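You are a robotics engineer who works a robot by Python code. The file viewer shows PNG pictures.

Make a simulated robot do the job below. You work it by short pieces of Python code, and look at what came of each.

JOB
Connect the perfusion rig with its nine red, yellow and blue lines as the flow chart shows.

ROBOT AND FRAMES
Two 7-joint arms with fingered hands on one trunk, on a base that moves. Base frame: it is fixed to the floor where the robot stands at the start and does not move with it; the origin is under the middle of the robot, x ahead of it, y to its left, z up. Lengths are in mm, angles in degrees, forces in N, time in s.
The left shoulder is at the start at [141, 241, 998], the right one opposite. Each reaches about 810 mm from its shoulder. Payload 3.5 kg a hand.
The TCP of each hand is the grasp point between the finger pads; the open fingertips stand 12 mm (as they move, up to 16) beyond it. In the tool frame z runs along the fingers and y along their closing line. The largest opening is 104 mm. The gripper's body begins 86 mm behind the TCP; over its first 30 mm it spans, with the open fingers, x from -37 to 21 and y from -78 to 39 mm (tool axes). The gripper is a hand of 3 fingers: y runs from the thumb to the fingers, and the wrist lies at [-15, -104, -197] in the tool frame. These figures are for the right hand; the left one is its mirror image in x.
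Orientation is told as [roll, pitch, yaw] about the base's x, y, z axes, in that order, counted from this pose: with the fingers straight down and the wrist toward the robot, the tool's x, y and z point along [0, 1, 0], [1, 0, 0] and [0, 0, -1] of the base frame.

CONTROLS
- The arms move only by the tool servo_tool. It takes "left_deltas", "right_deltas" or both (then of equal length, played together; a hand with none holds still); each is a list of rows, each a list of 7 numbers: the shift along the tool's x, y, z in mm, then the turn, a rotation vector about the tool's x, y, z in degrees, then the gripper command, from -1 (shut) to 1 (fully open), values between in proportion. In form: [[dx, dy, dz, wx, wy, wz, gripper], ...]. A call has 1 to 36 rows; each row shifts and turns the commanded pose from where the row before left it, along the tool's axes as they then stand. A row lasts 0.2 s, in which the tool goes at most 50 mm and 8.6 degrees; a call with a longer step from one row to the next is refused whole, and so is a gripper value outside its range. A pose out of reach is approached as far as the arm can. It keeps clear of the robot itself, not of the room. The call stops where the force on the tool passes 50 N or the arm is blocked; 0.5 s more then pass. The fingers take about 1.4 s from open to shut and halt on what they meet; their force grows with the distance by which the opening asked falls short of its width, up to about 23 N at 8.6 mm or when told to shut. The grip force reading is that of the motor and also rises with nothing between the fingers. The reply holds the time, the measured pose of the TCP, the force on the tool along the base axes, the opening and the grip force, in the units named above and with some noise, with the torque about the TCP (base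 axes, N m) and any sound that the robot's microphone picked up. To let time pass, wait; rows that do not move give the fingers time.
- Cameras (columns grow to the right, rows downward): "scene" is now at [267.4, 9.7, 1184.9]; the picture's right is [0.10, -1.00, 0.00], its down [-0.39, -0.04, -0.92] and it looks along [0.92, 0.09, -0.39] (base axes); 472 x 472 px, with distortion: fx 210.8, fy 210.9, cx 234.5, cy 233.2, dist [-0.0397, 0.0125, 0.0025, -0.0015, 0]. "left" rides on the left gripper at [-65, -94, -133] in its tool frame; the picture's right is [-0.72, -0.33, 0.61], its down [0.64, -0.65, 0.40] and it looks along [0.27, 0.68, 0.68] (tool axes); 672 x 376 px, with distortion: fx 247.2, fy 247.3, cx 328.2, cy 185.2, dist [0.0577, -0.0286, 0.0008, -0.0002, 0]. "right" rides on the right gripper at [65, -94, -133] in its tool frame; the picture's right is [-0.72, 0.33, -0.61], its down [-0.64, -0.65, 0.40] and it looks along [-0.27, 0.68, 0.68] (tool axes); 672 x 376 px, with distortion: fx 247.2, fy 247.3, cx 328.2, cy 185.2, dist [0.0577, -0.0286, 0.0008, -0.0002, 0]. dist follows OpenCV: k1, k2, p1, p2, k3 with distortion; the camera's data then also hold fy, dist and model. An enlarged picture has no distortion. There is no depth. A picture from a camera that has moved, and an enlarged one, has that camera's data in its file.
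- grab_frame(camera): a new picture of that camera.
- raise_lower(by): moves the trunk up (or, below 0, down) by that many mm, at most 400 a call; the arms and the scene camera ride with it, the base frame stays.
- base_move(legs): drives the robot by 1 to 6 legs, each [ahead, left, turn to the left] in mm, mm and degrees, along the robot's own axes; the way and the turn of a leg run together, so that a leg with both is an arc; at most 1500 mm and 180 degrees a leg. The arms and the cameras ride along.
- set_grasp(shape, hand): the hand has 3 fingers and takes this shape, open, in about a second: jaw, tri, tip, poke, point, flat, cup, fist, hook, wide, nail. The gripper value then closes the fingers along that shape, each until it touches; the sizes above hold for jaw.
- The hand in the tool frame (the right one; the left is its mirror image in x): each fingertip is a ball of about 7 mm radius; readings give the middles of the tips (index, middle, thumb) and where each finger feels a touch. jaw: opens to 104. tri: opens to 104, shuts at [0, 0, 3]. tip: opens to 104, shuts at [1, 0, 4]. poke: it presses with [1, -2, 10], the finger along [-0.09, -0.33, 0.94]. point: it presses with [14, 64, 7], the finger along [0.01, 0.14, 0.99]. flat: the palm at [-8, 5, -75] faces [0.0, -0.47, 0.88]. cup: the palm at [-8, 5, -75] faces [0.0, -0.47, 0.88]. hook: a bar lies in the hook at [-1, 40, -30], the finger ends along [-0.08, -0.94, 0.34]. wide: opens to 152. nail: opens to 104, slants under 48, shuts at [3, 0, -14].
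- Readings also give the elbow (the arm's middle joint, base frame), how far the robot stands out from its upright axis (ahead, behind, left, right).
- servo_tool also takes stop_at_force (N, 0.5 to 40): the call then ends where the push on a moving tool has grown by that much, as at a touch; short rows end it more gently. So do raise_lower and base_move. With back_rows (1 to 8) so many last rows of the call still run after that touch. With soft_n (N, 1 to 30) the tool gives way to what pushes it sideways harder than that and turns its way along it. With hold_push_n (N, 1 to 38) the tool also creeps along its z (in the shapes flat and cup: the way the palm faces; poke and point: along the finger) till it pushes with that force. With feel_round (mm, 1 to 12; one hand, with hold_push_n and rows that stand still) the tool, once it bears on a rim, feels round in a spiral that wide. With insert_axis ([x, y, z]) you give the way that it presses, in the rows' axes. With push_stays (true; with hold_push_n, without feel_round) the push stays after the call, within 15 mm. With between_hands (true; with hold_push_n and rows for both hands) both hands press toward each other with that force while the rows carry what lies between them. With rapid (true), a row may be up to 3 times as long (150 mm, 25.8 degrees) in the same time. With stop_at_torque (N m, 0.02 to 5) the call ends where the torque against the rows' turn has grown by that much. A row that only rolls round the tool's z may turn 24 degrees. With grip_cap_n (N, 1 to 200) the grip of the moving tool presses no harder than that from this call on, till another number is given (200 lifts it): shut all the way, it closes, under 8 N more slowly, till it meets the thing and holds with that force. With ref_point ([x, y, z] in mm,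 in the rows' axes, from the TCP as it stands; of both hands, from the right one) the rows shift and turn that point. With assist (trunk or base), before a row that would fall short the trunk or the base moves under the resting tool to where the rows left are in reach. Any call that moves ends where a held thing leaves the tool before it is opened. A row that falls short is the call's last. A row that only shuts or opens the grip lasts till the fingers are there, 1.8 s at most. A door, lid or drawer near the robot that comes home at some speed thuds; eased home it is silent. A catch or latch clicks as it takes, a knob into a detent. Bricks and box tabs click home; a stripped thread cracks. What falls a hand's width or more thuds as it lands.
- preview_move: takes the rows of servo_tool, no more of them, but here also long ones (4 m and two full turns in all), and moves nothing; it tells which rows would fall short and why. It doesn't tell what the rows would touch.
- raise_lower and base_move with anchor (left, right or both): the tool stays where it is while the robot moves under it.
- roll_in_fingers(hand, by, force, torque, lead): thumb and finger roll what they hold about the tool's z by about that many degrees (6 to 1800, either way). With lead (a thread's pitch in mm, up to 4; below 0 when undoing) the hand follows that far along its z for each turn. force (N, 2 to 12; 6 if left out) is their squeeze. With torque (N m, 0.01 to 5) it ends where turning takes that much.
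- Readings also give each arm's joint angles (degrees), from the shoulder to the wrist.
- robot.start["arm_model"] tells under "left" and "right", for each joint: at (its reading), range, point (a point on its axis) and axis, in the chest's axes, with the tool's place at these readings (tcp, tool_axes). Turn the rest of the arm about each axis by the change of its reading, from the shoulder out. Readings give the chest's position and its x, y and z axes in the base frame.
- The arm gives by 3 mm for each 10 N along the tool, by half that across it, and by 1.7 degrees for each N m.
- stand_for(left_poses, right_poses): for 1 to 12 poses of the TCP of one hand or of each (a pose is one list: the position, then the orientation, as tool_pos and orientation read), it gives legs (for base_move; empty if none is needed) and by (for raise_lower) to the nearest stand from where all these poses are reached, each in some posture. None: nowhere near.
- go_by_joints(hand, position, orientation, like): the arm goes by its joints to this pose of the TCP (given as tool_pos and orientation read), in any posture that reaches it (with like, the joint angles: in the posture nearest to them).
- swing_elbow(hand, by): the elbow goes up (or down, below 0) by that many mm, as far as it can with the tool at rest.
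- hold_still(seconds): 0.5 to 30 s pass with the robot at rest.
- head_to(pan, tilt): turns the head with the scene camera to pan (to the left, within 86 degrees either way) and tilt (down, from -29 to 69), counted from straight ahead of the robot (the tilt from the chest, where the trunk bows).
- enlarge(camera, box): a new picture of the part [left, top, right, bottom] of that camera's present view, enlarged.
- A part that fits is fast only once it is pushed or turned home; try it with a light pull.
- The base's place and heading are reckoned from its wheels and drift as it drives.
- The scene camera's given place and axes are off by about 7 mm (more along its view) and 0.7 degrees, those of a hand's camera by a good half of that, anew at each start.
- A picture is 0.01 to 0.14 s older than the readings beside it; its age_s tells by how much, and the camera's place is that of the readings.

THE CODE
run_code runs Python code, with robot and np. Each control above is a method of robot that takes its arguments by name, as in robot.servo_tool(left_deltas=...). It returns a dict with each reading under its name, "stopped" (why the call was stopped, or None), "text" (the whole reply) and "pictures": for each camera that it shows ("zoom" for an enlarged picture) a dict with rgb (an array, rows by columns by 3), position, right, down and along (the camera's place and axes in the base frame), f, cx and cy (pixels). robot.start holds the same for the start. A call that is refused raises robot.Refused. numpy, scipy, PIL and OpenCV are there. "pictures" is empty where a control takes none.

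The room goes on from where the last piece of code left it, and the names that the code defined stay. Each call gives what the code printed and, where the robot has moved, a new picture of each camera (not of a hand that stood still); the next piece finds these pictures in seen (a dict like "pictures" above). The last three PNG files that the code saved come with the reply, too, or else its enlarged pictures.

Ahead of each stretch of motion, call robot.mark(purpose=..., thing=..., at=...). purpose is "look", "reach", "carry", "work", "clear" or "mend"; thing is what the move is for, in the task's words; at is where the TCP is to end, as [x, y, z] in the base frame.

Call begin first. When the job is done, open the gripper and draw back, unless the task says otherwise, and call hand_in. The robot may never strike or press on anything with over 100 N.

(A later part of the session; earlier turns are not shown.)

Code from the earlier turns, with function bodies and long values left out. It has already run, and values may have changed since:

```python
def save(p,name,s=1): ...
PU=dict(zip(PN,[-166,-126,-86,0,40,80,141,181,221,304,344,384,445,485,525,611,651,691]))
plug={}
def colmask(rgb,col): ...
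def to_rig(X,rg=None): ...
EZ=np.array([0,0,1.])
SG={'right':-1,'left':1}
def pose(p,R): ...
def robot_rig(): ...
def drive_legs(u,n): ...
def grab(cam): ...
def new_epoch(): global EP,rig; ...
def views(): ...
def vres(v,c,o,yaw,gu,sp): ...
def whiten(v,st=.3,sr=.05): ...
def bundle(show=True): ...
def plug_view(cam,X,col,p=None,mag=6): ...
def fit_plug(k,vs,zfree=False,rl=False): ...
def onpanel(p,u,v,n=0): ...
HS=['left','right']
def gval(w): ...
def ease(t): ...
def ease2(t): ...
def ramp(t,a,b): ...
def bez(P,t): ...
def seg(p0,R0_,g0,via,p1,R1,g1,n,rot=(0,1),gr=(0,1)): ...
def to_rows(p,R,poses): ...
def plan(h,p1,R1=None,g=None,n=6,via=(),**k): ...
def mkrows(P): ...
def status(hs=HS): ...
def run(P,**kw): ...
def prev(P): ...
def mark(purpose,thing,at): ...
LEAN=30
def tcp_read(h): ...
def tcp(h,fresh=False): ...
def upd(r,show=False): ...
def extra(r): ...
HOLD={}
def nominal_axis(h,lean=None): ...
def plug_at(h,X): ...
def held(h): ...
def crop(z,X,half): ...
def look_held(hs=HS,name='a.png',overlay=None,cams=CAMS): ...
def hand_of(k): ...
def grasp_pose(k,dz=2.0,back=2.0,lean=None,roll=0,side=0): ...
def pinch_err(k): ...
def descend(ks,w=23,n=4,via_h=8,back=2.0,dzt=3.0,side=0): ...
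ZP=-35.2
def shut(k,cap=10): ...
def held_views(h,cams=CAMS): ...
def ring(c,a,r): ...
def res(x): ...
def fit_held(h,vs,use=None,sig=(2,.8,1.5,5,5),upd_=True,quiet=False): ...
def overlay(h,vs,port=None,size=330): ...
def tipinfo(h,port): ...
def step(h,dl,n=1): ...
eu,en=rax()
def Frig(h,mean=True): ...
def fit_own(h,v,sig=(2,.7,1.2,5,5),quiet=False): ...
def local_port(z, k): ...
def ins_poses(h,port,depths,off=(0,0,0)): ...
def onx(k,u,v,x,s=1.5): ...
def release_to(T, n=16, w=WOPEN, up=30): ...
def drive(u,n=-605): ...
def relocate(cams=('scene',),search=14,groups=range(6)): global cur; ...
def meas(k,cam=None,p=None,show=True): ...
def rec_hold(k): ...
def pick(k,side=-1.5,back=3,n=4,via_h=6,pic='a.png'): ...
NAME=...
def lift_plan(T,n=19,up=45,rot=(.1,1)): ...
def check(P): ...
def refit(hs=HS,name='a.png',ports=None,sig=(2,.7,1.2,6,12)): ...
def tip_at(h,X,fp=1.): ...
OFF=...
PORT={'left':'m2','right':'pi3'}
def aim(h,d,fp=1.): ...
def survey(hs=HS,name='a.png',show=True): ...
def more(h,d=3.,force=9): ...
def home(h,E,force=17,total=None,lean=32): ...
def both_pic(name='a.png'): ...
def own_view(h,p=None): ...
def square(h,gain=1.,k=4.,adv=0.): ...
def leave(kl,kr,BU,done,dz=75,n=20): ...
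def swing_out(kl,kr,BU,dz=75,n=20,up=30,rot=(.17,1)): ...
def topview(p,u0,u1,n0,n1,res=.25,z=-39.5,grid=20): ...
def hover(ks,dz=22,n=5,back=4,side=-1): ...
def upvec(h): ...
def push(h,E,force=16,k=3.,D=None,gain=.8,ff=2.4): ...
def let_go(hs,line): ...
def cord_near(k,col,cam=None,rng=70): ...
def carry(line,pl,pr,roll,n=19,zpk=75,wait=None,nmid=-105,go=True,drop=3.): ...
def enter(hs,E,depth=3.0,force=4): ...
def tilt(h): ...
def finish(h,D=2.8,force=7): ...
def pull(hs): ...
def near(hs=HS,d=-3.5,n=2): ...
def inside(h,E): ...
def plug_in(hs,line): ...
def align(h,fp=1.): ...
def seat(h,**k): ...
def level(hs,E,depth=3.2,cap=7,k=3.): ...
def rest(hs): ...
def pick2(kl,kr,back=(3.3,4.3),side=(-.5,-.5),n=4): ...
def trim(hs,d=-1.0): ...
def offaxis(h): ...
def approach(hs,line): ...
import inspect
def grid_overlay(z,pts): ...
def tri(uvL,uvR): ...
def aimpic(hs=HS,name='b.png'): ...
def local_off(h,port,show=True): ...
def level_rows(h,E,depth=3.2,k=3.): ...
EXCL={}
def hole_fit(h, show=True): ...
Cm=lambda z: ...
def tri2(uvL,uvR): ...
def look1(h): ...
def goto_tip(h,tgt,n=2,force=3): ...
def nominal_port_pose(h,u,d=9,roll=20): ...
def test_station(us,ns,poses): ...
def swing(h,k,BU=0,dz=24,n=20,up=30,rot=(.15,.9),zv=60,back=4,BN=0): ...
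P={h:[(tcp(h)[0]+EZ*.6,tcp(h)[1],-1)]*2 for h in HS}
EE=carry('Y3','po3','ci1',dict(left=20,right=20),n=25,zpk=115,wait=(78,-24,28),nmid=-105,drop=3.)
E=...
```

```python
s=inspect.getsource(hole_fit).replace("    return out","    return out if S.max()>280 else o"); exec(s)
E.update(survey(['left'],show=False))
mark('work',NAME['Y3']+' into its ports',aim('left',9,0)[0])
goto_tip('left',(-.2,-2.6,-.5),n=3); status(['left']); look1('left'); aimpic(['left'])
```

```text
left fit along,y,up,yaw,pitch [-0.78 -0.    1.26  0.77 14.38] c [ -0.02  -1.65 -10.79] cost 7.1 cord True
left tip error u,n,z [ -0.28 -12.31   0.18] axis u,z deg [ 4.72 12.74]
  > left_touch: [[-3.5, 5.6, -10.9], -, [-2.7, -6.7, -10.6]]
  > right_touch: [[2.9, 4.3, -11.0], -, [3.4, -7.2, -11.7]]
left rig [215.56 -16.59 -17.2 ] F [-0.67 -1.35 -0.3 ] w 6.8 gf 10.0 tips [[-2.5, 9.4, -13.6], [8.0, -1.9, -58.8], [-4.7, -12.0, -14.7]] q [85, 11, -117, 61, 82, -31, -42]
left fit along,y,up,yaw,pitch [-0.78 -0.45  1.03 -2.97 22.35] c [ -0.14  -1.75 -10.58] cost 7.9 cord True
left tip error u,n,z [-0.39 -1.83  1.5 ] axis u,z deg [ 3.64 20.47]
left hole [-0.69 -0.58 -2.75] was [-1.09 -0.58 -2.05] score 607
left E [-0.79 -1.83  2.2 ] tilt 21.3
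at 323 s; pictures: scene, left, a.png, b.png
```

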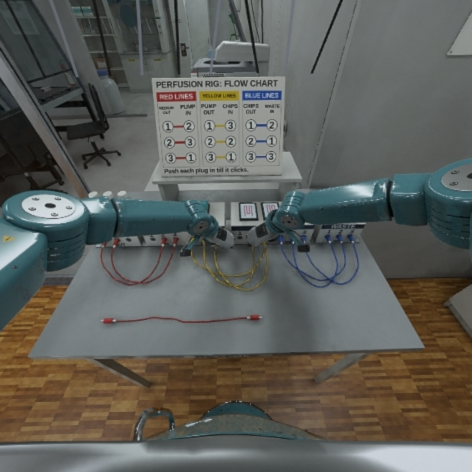

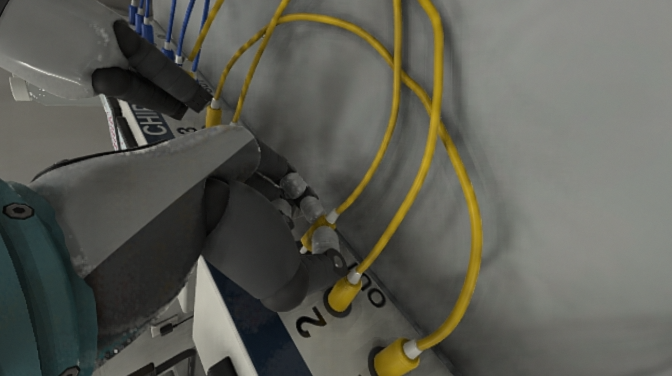

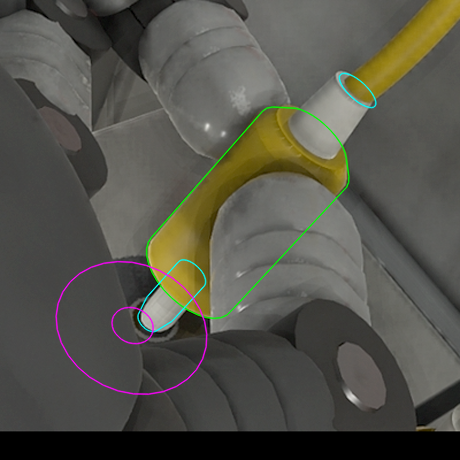

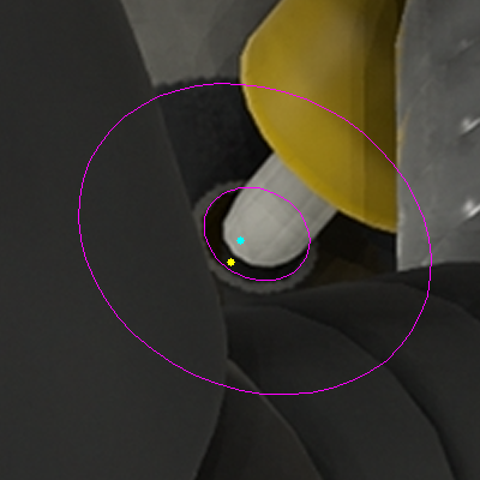

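```python
h='left'; E[h]=np.array([0,0.,0])
E.update(level([h],E,depth=3.4)); print(tilt(h),inside(h,E)); look1(h); aimpic([h])
```

```text
> left_touch: [[-0.6, 4.9, -9.2], -, [-2.1, -7.0, -10.4]]
  > right_touch: [[2.8, 3.3, -10.8], -, [2.7, -7.4, -12.2]]
left F [-0.52 -2.28 -0.4 ] gf 4.7
left fit along,y,up,yaw,pitch [-1.88 -0.03 -1.02  0.48  3.22] c [-2.11 -1.68 -9.36] cost 6.7 cord True
left tip error u,n,z [-0.44  0.54  0.8 ] axis u,z deg [0.71 2.84]
2.924045590450516 True
left fit along,y,up,yaw,pitch [-1.88 -0.05 -0.99  0.39  3.25] c [-2.1  -1.7  -9.39] cost 6.7 cord True
left tip error u,n,z [-0.75 -0.22  1.36] axis u,z deg [0.64 2.89]
left hole [-2.   -0.95 -1.66] was [-1.9  -0.95 -1.36] score 523
left E [-0.65 -0.22  1.66] tilt 3.0
at 325 s; pictures: scene, left, a.png, b.png
```

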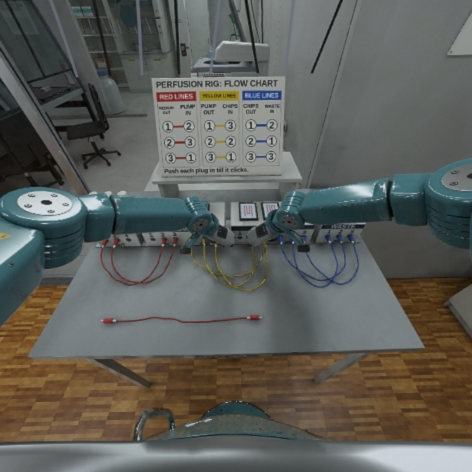

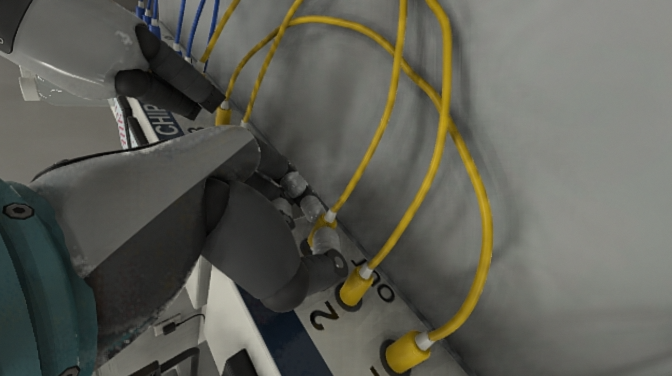

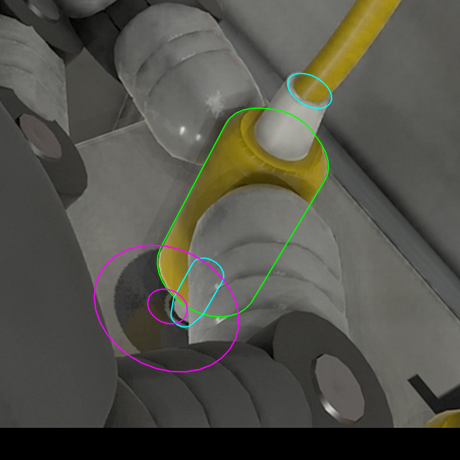

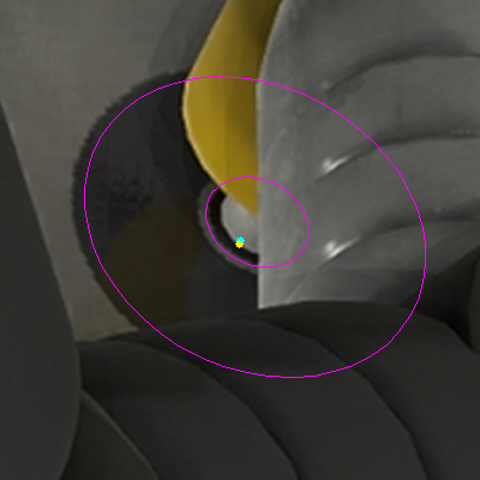

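```python
E['left']=np.array([0,1.4,0]); print(seat('left',gain=.6))
```

```text
> left_touch: [[-0.8, 3.5, -8.8], -, [-3.8, -6.8, -7.9]]
  > right_touch: [[3.0, 3.4, -10.6], -, [3.0, -7.8, -12.3]]
left push 12.2 F [  0.68 -12.64  -2.1 ] pinch [  3.76 -16.24   4.9 ] gf 22.6 no click
left fit along,y,up,yaw,pitch [-4.48 -0.07 -1.78 -5.09  1.49] c [ -4.75  -1.57 -10.  ] cost 10.3 cord True
left tip error u,n,z [-0.23  4.6   0.61] axis u,z deg [-4.86  1.01]
  > left_touch: [[-1.4, 5.2, -8.8], -, [-4.2, -7.1, -9.6]]
  > right_touch: [[2.1, 4.8, -10.9], -, [2.1, -7.2, -10.8]]
  > heard: snap
left finish F [  1.92 -10.45  -2.1 ] pinch [  0.77 -10.25   4.37] CLICK
  > left_touch: [[0.1, 5.6, -7.0], -, [-1.4, -7.2, -8.5]]
  > right_touch: [[2.5, 5.1, -11.3], -, [2.0, -7.4, -10.7]]
  > left_touch: [[-0.3, 6.2, -7.1], -, [1.0, -7.4, -7.6]]
  > right_touch: [[2.1, 5.2, -11.1], -, [2.0, -7.0, -10.5]]
left pull [-2.29  3.34 -2.7 ] pinch [ -0.16 -13.     3.99]
True
at 329 s; pictures: scene, left, a.png
```

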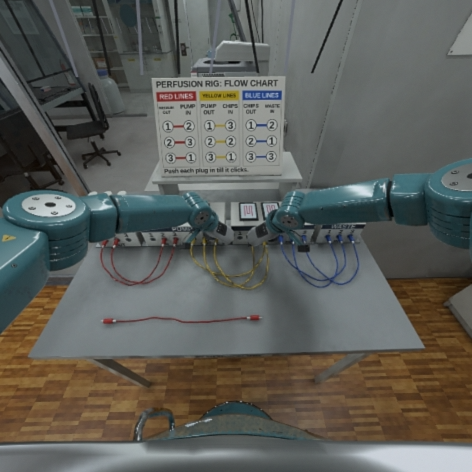

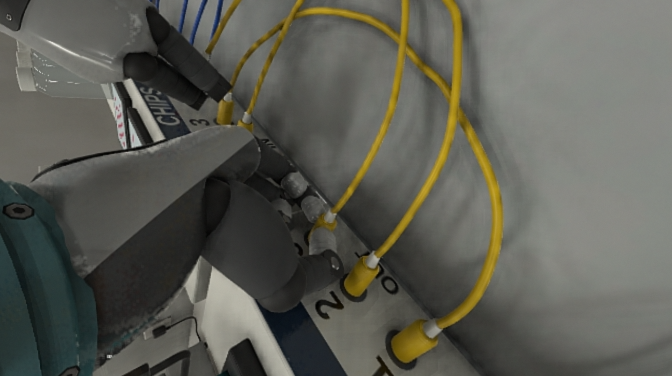

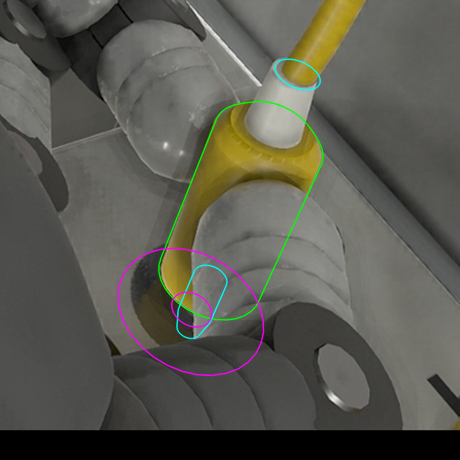

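```python
h='right'; EXCL[h]=['ci2','ci3']; OFF[h]=np.zeros(3)
a0=nominal_axis(h); e2=np.array([SG[h]*np.sin(np.radians(LEAN)),0,-np.cos(np.radians(LEAN))])
HOLD[h]['c']=np.array([3.4,-2,-10.9]); a=a0+.3*e2; HOLD[h]['a']=a/np.linalg.norm(a)
refit([h],'a.png',PORT)
v=own_view(h); save(v['z'],'b.png',1.5)
cm=colmask(v['z']['rgb'],'Y'); save(np.repeat((np.clip(cm,0,1)*255).astype(np.uint8)[...,None],3,2),'c.png',1.5)
```

```text
right fit along,y,up,yaw,pitch [ 1.23 -0.62  0.1   0.72 21.26] c [  2.31  -2.17 -10.42] cost 7.1 cord True
at 329 s; pictures: a.png, b.png, c.png
```

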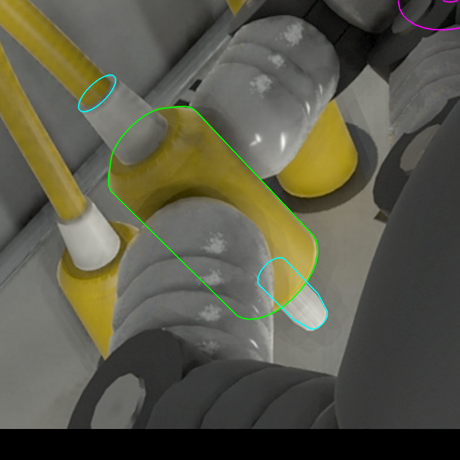

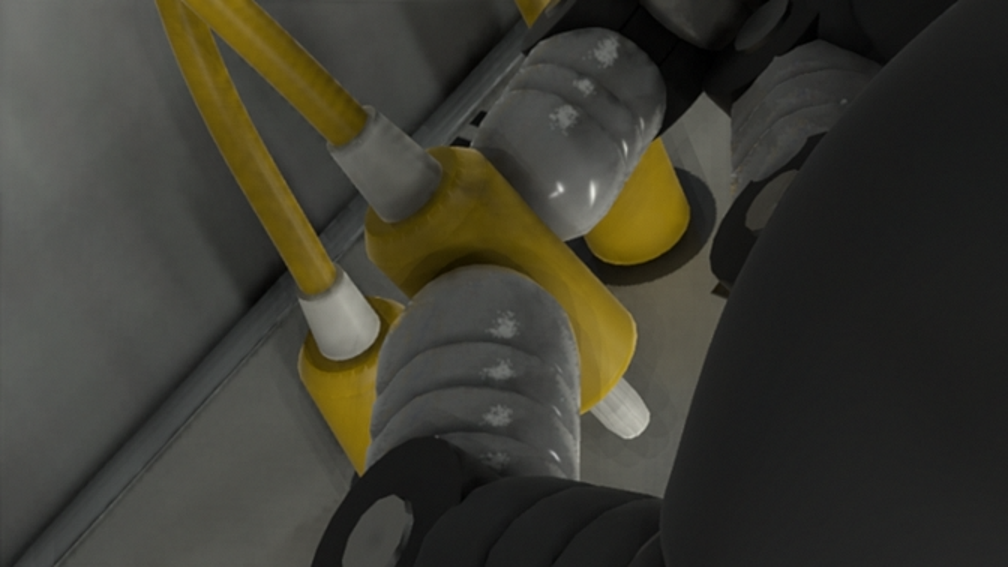

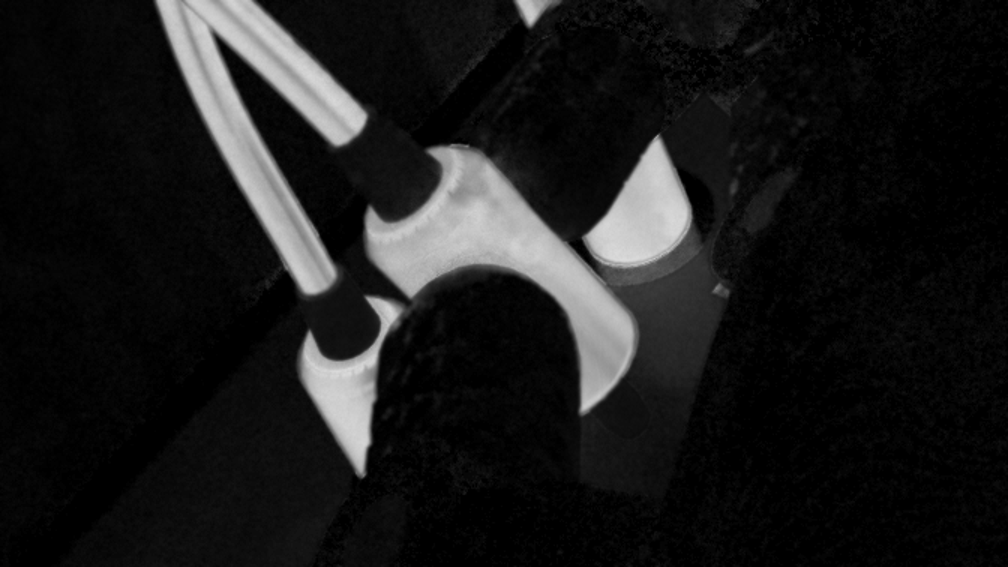

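```python
u0,n0,_=robot_rig(); print(u0,n0)
for k in ('R3l','R3r'): meas(k,'scene')
for us,ns in [(20,-605),(40,-605),(60,-605),(40,-590),(0,-605),(-20,-605)]:
    poses={h:[grasp_pose('R3'+h[0],dz=0,back=3.5),nominal_port_pose(h,PU['m3' if h=='left' else 'pi1'],14)] for h in HS}
    print(us,ns,test_station(us,ns,poses))
```

```text
274.35723359178655 -620.7345706403942
R3l scene [ -65.01 -265.43   88.49] was [ -64.74 -265.29] 89.3 err 0.23
R3r scene [ 330.8  -263.12  -89.7 ] was [ 331.07 -262.65] -89.4 err 0.18
20 -605 {'left': 'every row is in reach', 'right': 'every row is in reach'}
40 -605 {'left': 'every row is in reach', 'right': 'right hand would fall short: row 22 (row 22: the arm would meet the other arm; short by 7.0 mm and 1.0 degrees; the last pose is in reach with the trunk moved by -200.0 mm; with assist the robot looks for a place from which the ro'}
60 -605 {'left': 'every row is in reach', 'right': 'right hand would fall short: row 21, 22 (row 21: the arm would meet the other arm; short by 8.0 mm and 2.0 degrees; the last pose is in reach with the trunk moved by -200.0 mm; with assist the robot looks for a place from which th'}
40 -590 {'left': 'every row is in reach', 'right': 'every row is in reach'}
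0 -605 {'left': 'every row is in reach', 'right': 'every row is in reach'}
-20 -605 {'left': 'every row is in reach', 'right': 'every row is in reach'}
at 329 s; pictures: scene, 1675_zoom.png, 1677_zoom.png
```

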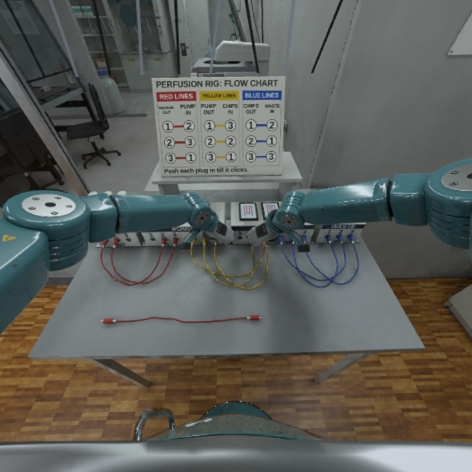

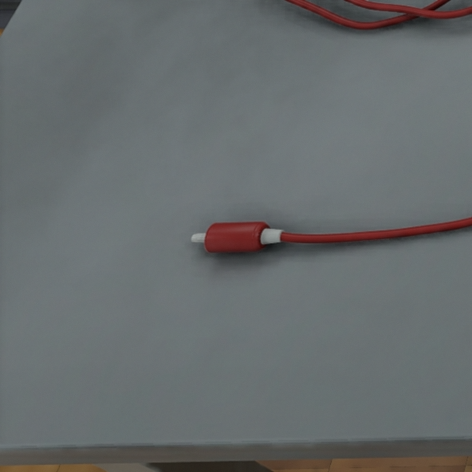

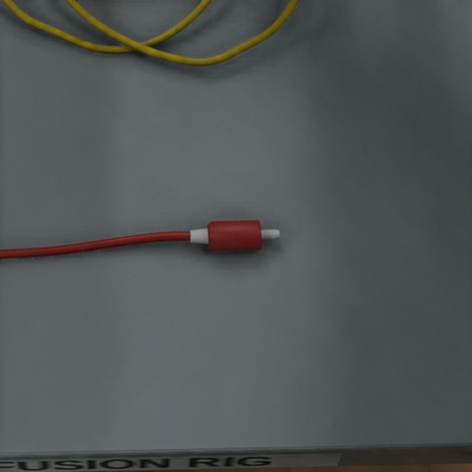

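```python
STU,STN_=20,-605
let_go(['left'],'Y3')
P={'left':swing('left','R3l',STU-u0,dz=70,n=21,zv=60,rot=(.12,1),back=3.5,BN=STN_-n0)}
OFF['right']=np.array([0,0,-1.]); t,R=aim('right',-9,0.); t=t-EZ*.5; p0,R0_=tcp('right')
P['right']=[(p0,R0_,-1)]*9+seg(p0,R0_,-1,[t-en*14+EZ*26],t,R,-1,12)
for a,b in list(zip(P['left'],P['right']))[::2]: print(to_rig(a[0]),to_rig(b[0]))
mark('carry',NAME['Y3']+' right plug to its port',t)
if check(P):
    r=run(P); status()
    if not r['stopped']: EXCL['right']=[]; E.update(survey(['right'],show=True)); aimpic(['right'])
```

```text
> left_mean force: [-0.32, 0.39, -0.23]
  > right_mean force: [-0.23, 0.11, -0.28]
  > right_touch: [[2.4, 5.0, -11.1], -, [2.5, -6.7, -10.7]]
[219.15 -11.94   0.21] [379.68 -34.71  18.33]
[223.46 -24.47  14.95] [379.68 -34.71  18.33]
[224.54 -47.51  28.37] [379.68 -34.71  18.33]
[221.96 -77.88  37.53] [379.68 -34.71  18.33]
[ 216.99 -112.2    42.82] [379.68 -34.71  18.33]
[ 210.68 -148.06   44.82] [369.56 -34.74  17.05]
[ 203.82 -183.39   43.92] [353.47 -34.46  14.4 ]
[ 197.13 -216.26   40.52] [334.68 -33.36   9.85]
[ 191.23 -244.74   35.2 ] [316.97 -30.7    2.57]
[ 186.64 -267.03   28.95] [305.51 -25.97  -7.75]
[ 183.73 -281.52   23.43] [303.09 -21.46 -16.45]
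spread 288 155 max turn 6.3 ['every row is in reach']
  > right_touch: [[2.2, 5.6, -10.8], -, [2.2, -7.0, -11.3]]
left rig [ 184.52 -284.24   24.12] F [-0.27  0.65 -0.4 ] w 20.0 gf 0.1 tips [[-1.8, 17.7, -13.2], [9.3, -4.0, -47.6], [-2.0, -18.2, -14.7]] q [79, 7, -116, 118, 40, -116, 106]
right rig [303.6  -24.91 -17.16] F [-0.85  0.03  0.1 ] w 5.8 gf 10.2 tips [[3.9, 9.1, -14.2], [-9.0, -2.5, -58.7], [2.4, -12.2, -15.6]] q [84, 5, -116, 58, 81, -32, -42]
right fit along,y,up,yaw,pitch [ 1.32 -0.65  0.12  0.9  21.58] c [  2.23  -2.2  -10.4 ] cost 7.4 cord True
    ci2 (array([ 1.03, -1.67]), 68, 26.8)
right ci1 offset u,n,z [ 1.08 -0.45 -1.36]
right tip error u,n,z [ -0.74 -12.    -0.74] axis u,z deg [-7.54 18.93]
at 335 s; pictures: scene, right, left, a.png, b.png
```

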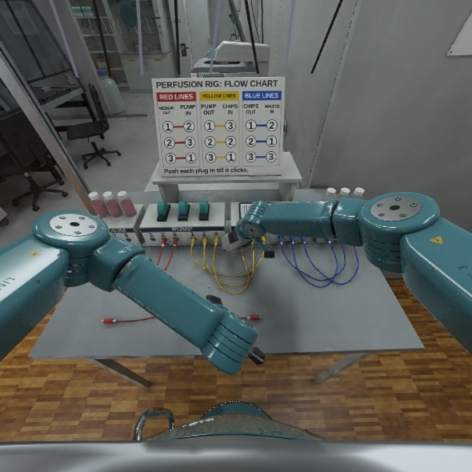

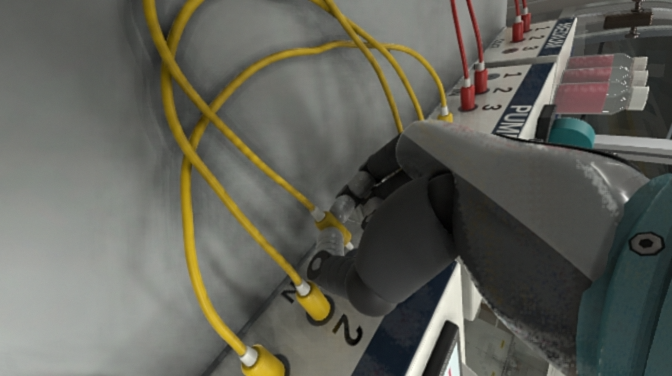

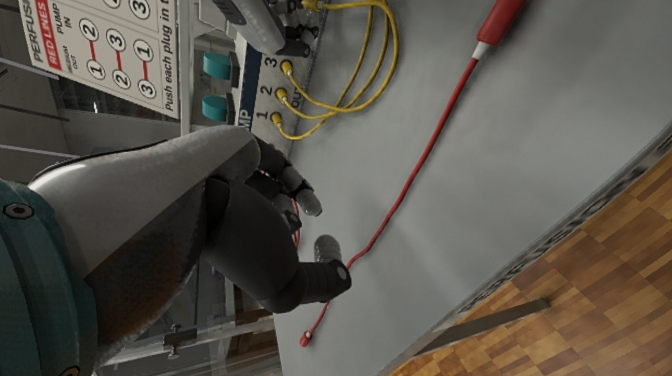

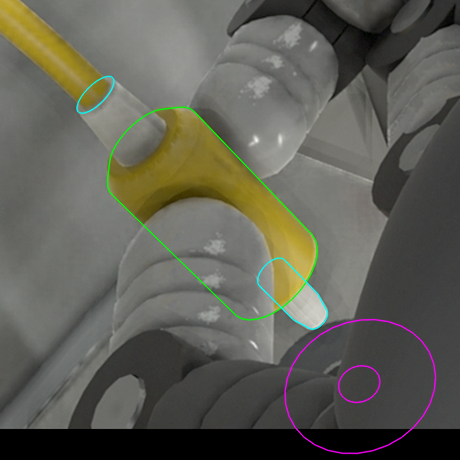

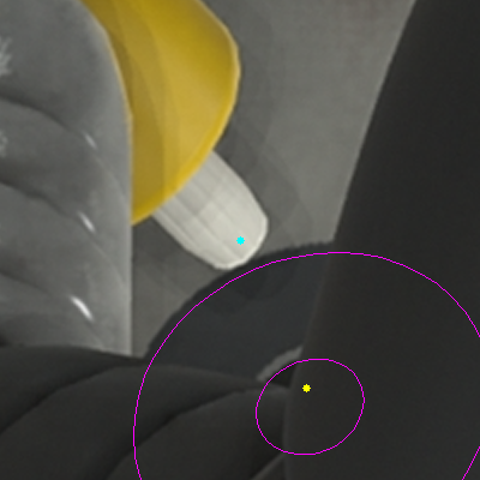

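```python
mark('work',NAME['Y3']+' into its ports',aim('right',9,0)[0])
goto_tip('right',(.2,-3.8,-.3),n=3); status(['right']); look1('right'); aimpic(['right'])
```

```text
> right_touch: [[1.7, 4.9, -10.9], -, [2.8, -7.3, -11.0]]
right rig [304.48 -14.6  -16.24] F [-0.2  0.3 -1. ] w 5.8 gf 10.2 tips [[3.9, 9.1, -14.2], [-9.0, -2.5, -58.7], [2.4, -12.2, -15.6]] q [83, 4, -114, 54, 84, -33, -47]
right fit along,y,up,yaw,pitch [ 1.2  -0.76  0.2   1.21 21.6 ] c [  2.29  -2.31 -10.53] cost 8.2 cord True
right tip error u,n,z [ 0.5  -2.28 -1.  ] axis u,z deg [-7.69 18.77]
right hole [ 0.84  0.04 -0.21] was [ 0.74  0.04 -0.11] score 210
right E [ 0.5  -2.28 -1.  ] tilt 20.7
at 336 s; pictures: scene, right, a.png, b.png
```

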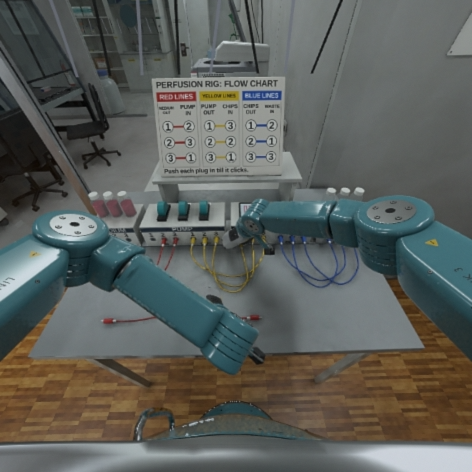

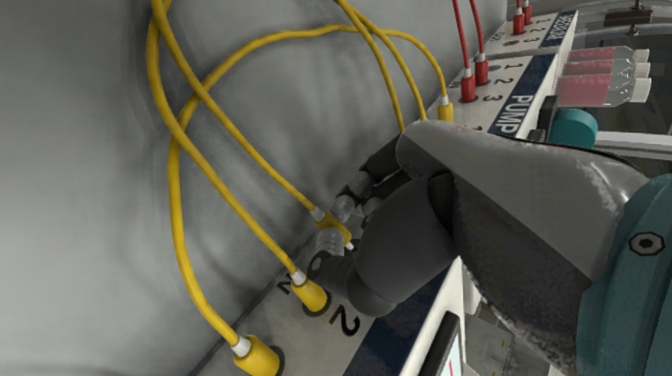

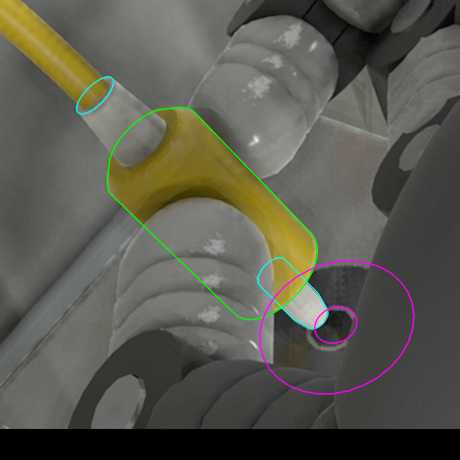

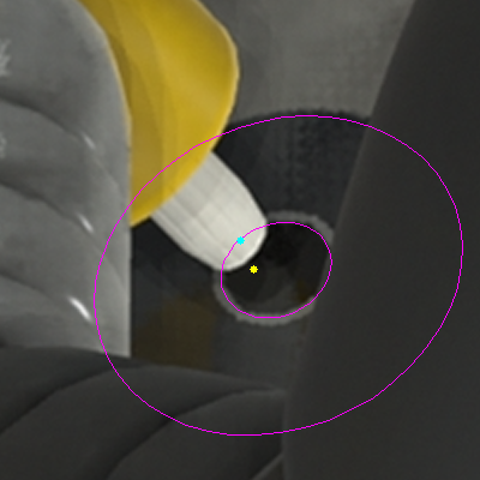

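```python
goto_tip('right',(.1,2.0,-.2),n=3,force=3.5); status(['right']); look1('right'); aimpic(['right'])
```

```text
> right_touch: [[3.2, 4.6, -11.1], -, [1.0, -7.2, -10.8]]
right rig [304.69 -11.63 -15.58] F [ 1.43 -1.25  0.5 ] w 5.8 gf 10.2 tips [[3.9, 9.1, -14.2], [-9.0, -2.5, -58.7], [2.4, -12.2, -15.6]] q [82, 3, -113, 51, 85, -34, -49]
right fit along,y,up,yaw,pitch [ 0.78 -0.95  0.21 -0.68 24.62] c [  2.65  -2.5  -10.75] cost 8.7 cord True
right tip error u,n,z [ 0.19 -0.04  1.03] axis u,z deg [-7.01 21.73]
right hole [ 1.27 -0.04 -0.83] was [ 1.67 -0.04 -0.33] score 214
right E [ 0.19 -0.04  1.03] tilt 23.5
at 337 s; pictures: scene, right, a.png, b.png
```

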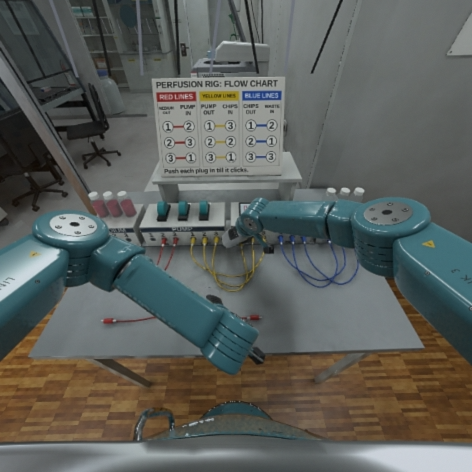

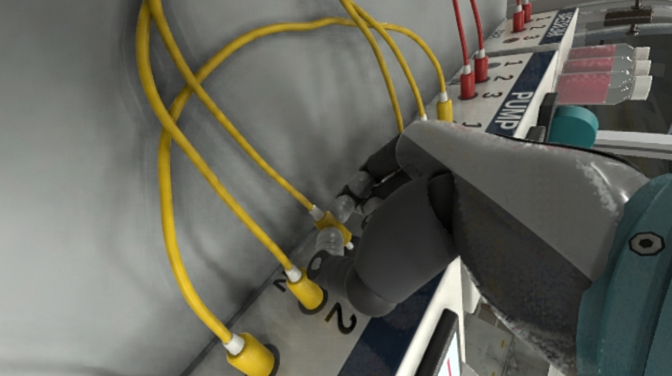

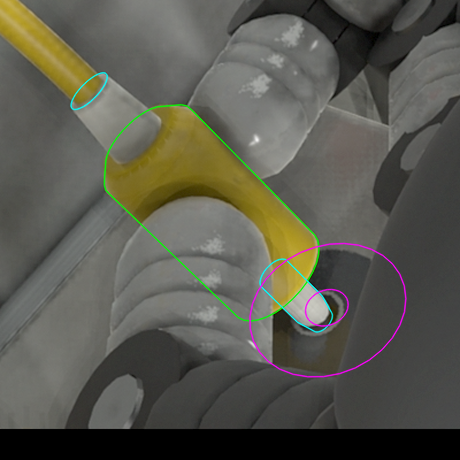

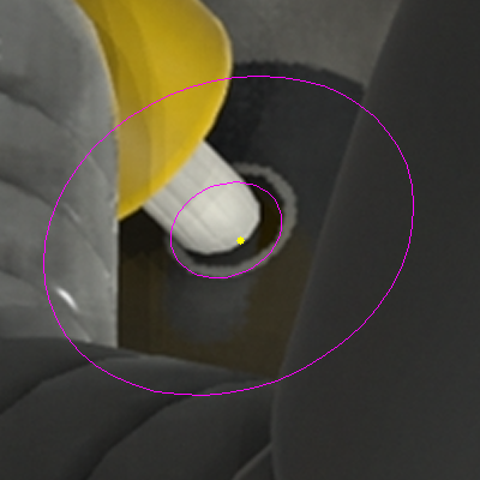

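```python
h='right'; E[h]=np.array([0,.9,0]); 
r=run({h:level_rows(h,E,depth=3.4)},grip_cap_n=7); status([h])
HOLD[h]['a']=nominal_axis(h)*.85+HOLD[h]['a']*.15; HOLD[h]['a']/=np.linalg.norm(HOLD[h]['a'])
look1(h); print(inside(h,E)); aimpic([h])
```

```text
> right_touch: [[1.1, 5.3, -8.2], -, [1.9, -7.2, -8.7]]
right rig [300.78  -9.45  -8.49] F [ 1.25 -3.23 -2.7 ] w 5.8 gf 7.3 tips [[2.9, 10.8, -13.2], [-9.0, -2.5, -58.7], [2.8, -13.4, -13.7]] q [83, 3, -113, 52, 85, -34, -49]
right fit along,y,up,yaw,pitch [ 0.47 -0.63 -1.2  -1.9   3.1 ] c [ 3.62 -1.93 -9.68] cost 7.6 cord True
right tip error u,n,z [-0.41  3.06  0.1 ] axis u,z deg [1.1  3.72]
right hole [ 1.18  0.45 -0.22] was [ 1.28  0.45 -0.42] score 352
right E [-0.31  3.06 -0.1 ] tilt 3.9
True
at 338 s; pictures: scene, right, a.png, b.png
```

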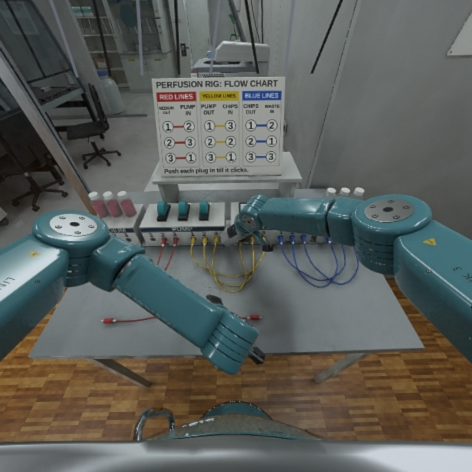

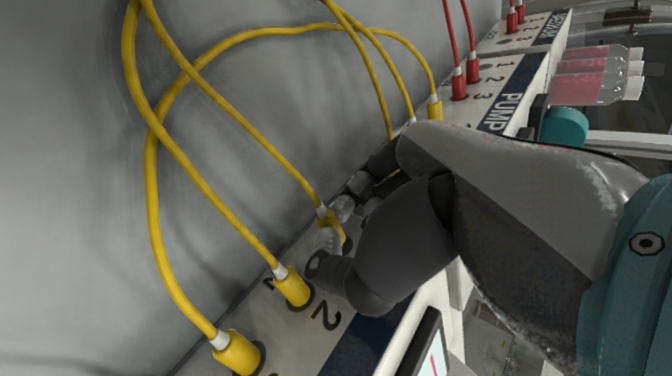

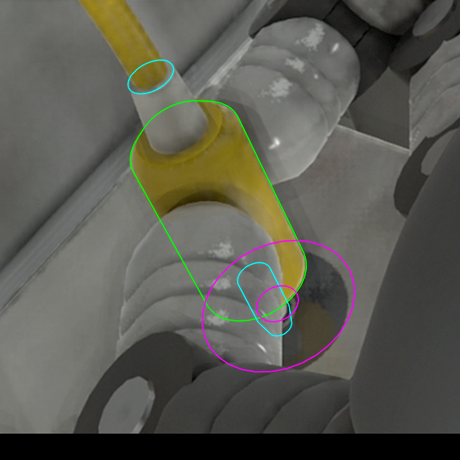

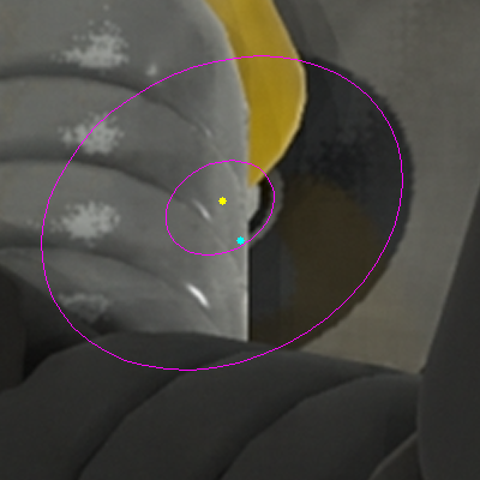

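```python
print(seat('right',gain=.6))
```

```text
> right_touch: [[1.0, 5.5, -8.6], -, [1.9, -7.1, -8.1]]
  > heard: snap
right push 10.5 F [  1.18 -10.14  -4.2 ] pinch [ -2.06 -11.3    3.24] gf 23.3 CLICK
  > right_touch: [[0.8, 5.1, -8.8], -, [2.2, -7.2, -7.7]]
  > right_touch: [[1.2, 5.3, -9.0], -, [1.5, -6.5, -8.6]]
right pull [ 0.27  5.31 -1.6 ] pinch [ -1.32 -12.53   1.79]
True
at 341 s; pictures: scene, right
```

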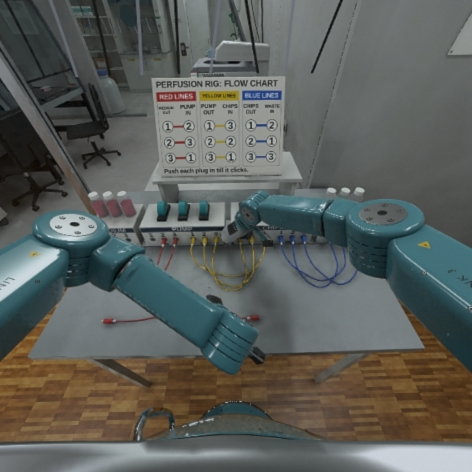

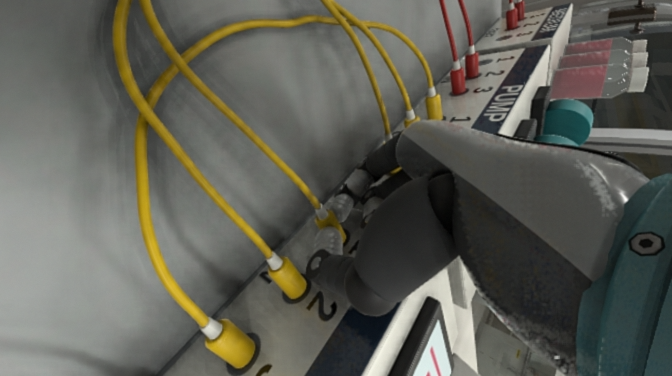

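```python
let_go(['right'],'Y3')
P={'right':swing('right','R3r',STU-u0,dz=70,n=21,zv=65,rot=(.12,1),back=3.5,BN=STN_-n0)}
mark('reach',NAME['R3']+' plugs',grasp_pose('R3r',dz=24)[0])
if check(P):
    r=run(P); status()
    if not r['stopped']:
        drive(STU,STN_); relocate(groups=[0,1,2]); status()
        for k in ('R3l','R3r'): meas(k)
```

```text
> left_mean force: [-0.1, 0.22, 0.12]
  > right_mean force: [-0.3, -0.03, -0.28]
spread 0 0 max turn 6.5 ['every row is in reach']
left rig [ 184.32 -284.81   24.41] F [ 0.5 -0.1 -0.2] w 20.0 gf 0.0 tips [[-1.8, 17.7, -13.2], [9.3, -4.0, -47.6], [-2.0, -18.2, -14.7]] q [79, 7, -116, 119, 41, -116, 106]
right rig [ 593.11 -281.33   25.89] F [-0.28  0.88 -0.3 ] w 20.9 gf 0.1 tips [[3.5, 18.2, -14.0], [-9.4, -4.2, -47.7], [2.9, -17.2, -14.8]] q [75, 60, -116, 138, 10, -97, 81]
robot at [  15.37 -603.01   -0.28]
scene {'m3': [-1.6, -2.0], 'pi1': [-1.7, -1.7]}
rig {'o': array([840.74, 317.23, 891.63]), 'yaw': 22.517687264173976} chi2 0.09 robot [  18.85 -604.     -0.12]
left rig [ -75.5  -268.74   25.22] F [-0.23 -0.55  1.3 ] w 20.0 gf 0.1 tips [[-1.8, 17.7, -13.2], [9.3, -4.0, -47.6], [-2.0, -18.2, -14.7]] q [79, 7, -116, 119, 41, -116, 106]
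right rig [ 333.4  -258.68   25.44] F [-0.97 -0.25  0.9 ] w 20.9 gf 0.1 tips [[3.5, 18.2, -14.0], [-9.4, -4.2, -47.7], [2.9, -17.2, -14.8]] q [75, 59, -116, 138, 10, -97, 81]
R3l left [ -65.39 -264.5    89.77] was [ -65.01 -265.43] 88.5 err 0.07
R3r right [ 331.31 -263.74  -88.54] was [ 330.8  -263.12] -89.7 err 0.13
at 350 s; pictures: scene, right, left, 1763_zoom.png, 1767_zoom.png, 1769_zoom.png
```

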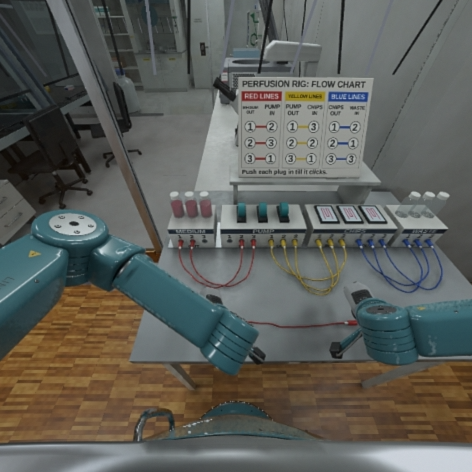

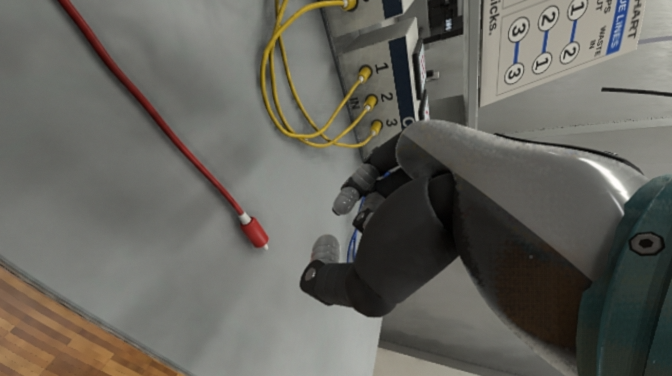

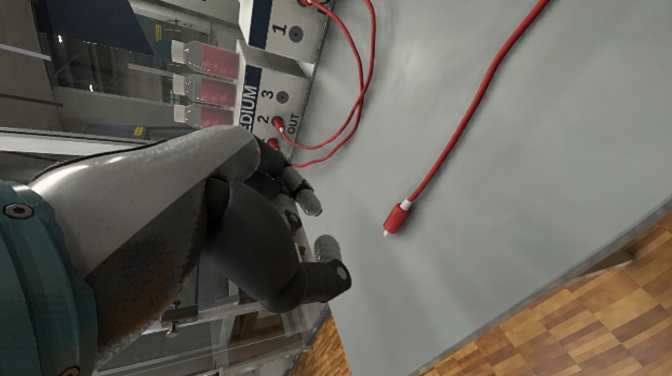

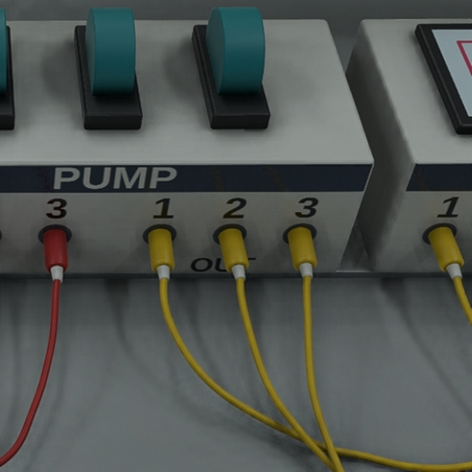

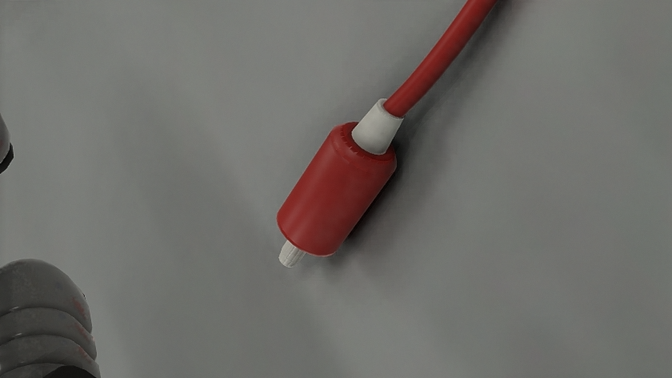

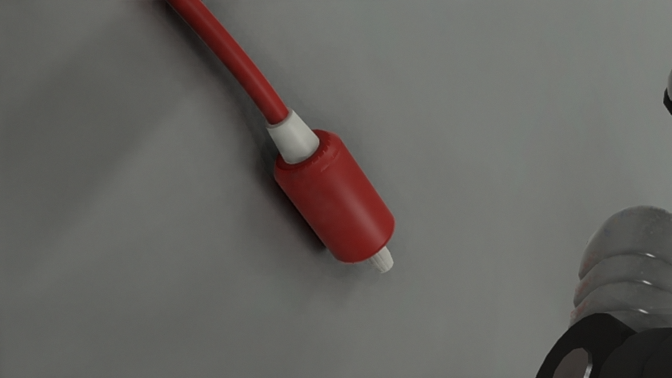

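```python
P={}
for k in ('R3l','R3r'):
    t,R=grasp_pose(k,dz=22,back=4,side=-1); P[hand_of(k)]=plan(hand_of(k),t,R,None,5,via=[t+EZ*18])
if check(P):
    r=run(P); status()
    for k in ('R3l','R3r'): meas(k); print('  pinch',pinch_err(k))
    if all(abs(pinch_err(k)[1])<4 and -8<pinch_err(k)[0]<0 for k in ('R3l','R3r')):
        mark('reach',NAME['R3']+' plugs',grasp_pose('R3r')[0])
        ok=pick2('R3l','R3r',back=(3.3,4.0)); print(ok)
```

```text
spread 408 407 max turn 0.1 ['every row is in reach']
left rig [ -70.55 -265.76  -23.85] F [-0.1  0.8 -0.3] w 20.0 gf 0.0 tips [[-1.8, 17.7, -13.2], [9.3, -4.0, -47.6], [-2.0, -18.2, -14.7]] q [74, 5, -120, 110, 35, -111, 106]
right rig [ 336.83 -265.9   -23.42] F [ 0.28  0.42 -0.3 ] w 20.9 gf 0.0 tips [[3.5, 18.2, -14.0], [-9.4, -4.2, -47.7], [2.9, -17.2, -14.8]] q [68, 57, -118, 131, 4, -93, 84]
R3l left [ -65.18 -265.9    88.8 ] was [ -65.39 -264.5 ] 89.8 err 0.23
  pinch [-3.78 -0.36 22.69]
R3r right [ 332.73 -261.87  -88.44] was [ 331.31 -263.74] -88.5 err 0.08
  pinch [-5.62 -4.45 22.87]
at 352 s; pictures: scene, right, left, 1776_zoom.png, 1778_zoom.png
```

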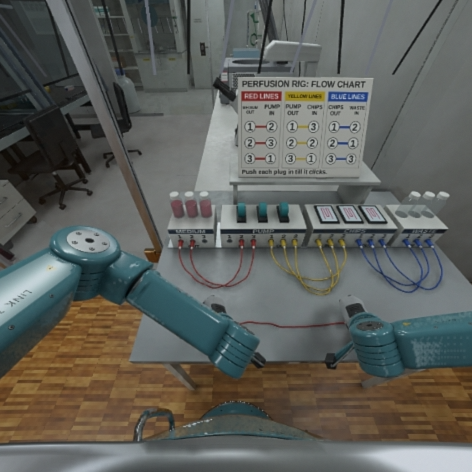

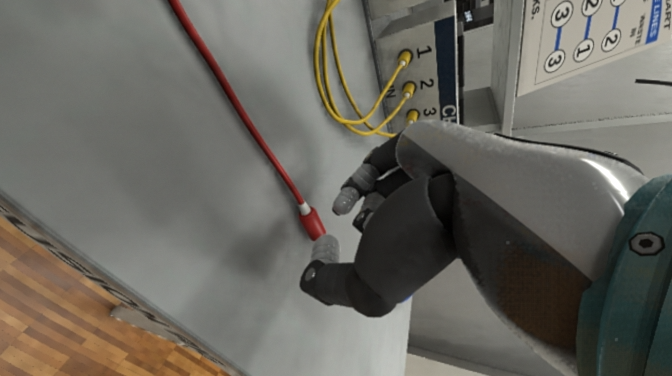

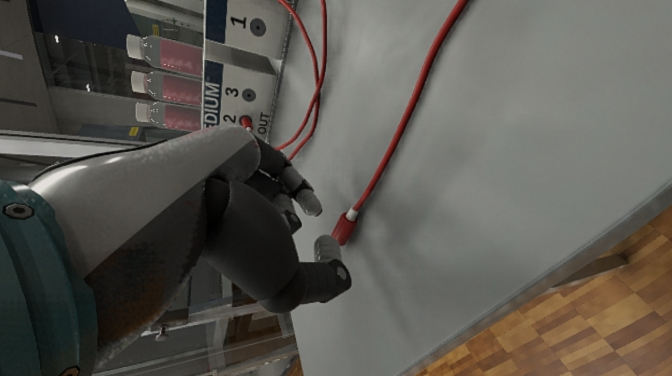

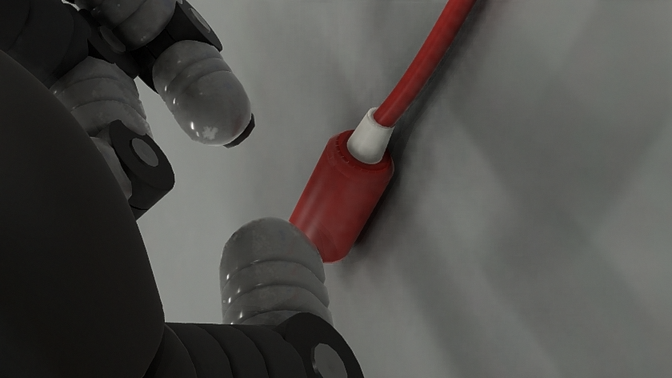

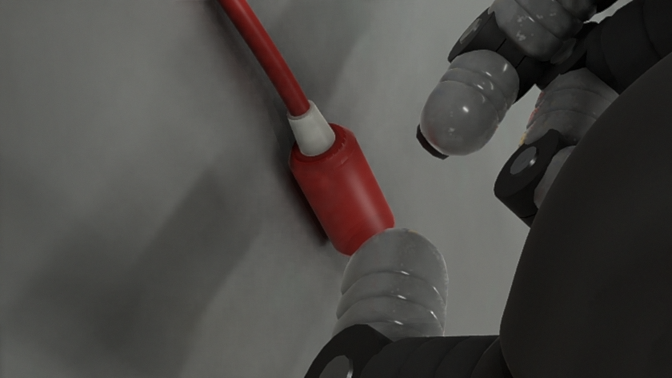

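```python
plug['R3r']['r']=np.array([332.3,-262.4,ZP])
mark('reach',NAME['R3']+' plugs',grasp_pose('R3r')[0])
ok=pick2('R3l','R3r',back=(3.3,4.0)); print(ok)
```

```text
STOPPED: stopped in row 7 (left hand): the force on the tool changed by as much as was asked; the commanded pose now lies on the row's line, as far along as the tool got
  > left_touch: [[-5.8, 13.8, -6.3], -, -]
  > right_touch: [[5.8, 13.0, -5.5], -, -]
pinch [array([-3.89, -1.53,  3.39]), array([-4.77,  0.51,  2.01])]
  > left_mean force: [0.69, 0.18, 3.0]
  > left_touch: [[-5.0, 6.8, -11.2], -, [-4.0, -6.9, -14.6]]
  > right_mean force: [0.52, -0.09, 2.79]
  > right_touch: [[4.4, 6.4, -11.6], -, [2.7, -7.1, -12.7]]
left held at [ 0.82 -1.   -8.84] pinch err [-5.4  -1.88  0.79]
right held at [  1.79  -1.   -10.01] pinch err [-3.07  1.13  1.2 ]
left rig [ -68.88 -267.21  -45.81] F [0.77 0.55 1.8 ] w 10.7 gf 10.3 tips [[-3.4, 10.5, -14.2], [9.6, -3.7, -50.1], [-3.8, -13.4, -15.9]] q [73, 5, -122, 108, 34, -108, 106]
right rig [ 338.83 -260.74  -45.06] F [0.71 0.14 3.1 ] w 11.3 gf 9.8 tips [[3.7, 11.4, -14.6], [-9.7, -3.5, -48.7], [3.6, -12.6, -15.8]] q [67, 55, -120, 127, 3, -91, 86]
True
at 355 s; pictures: scene, right, left, b.png
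```

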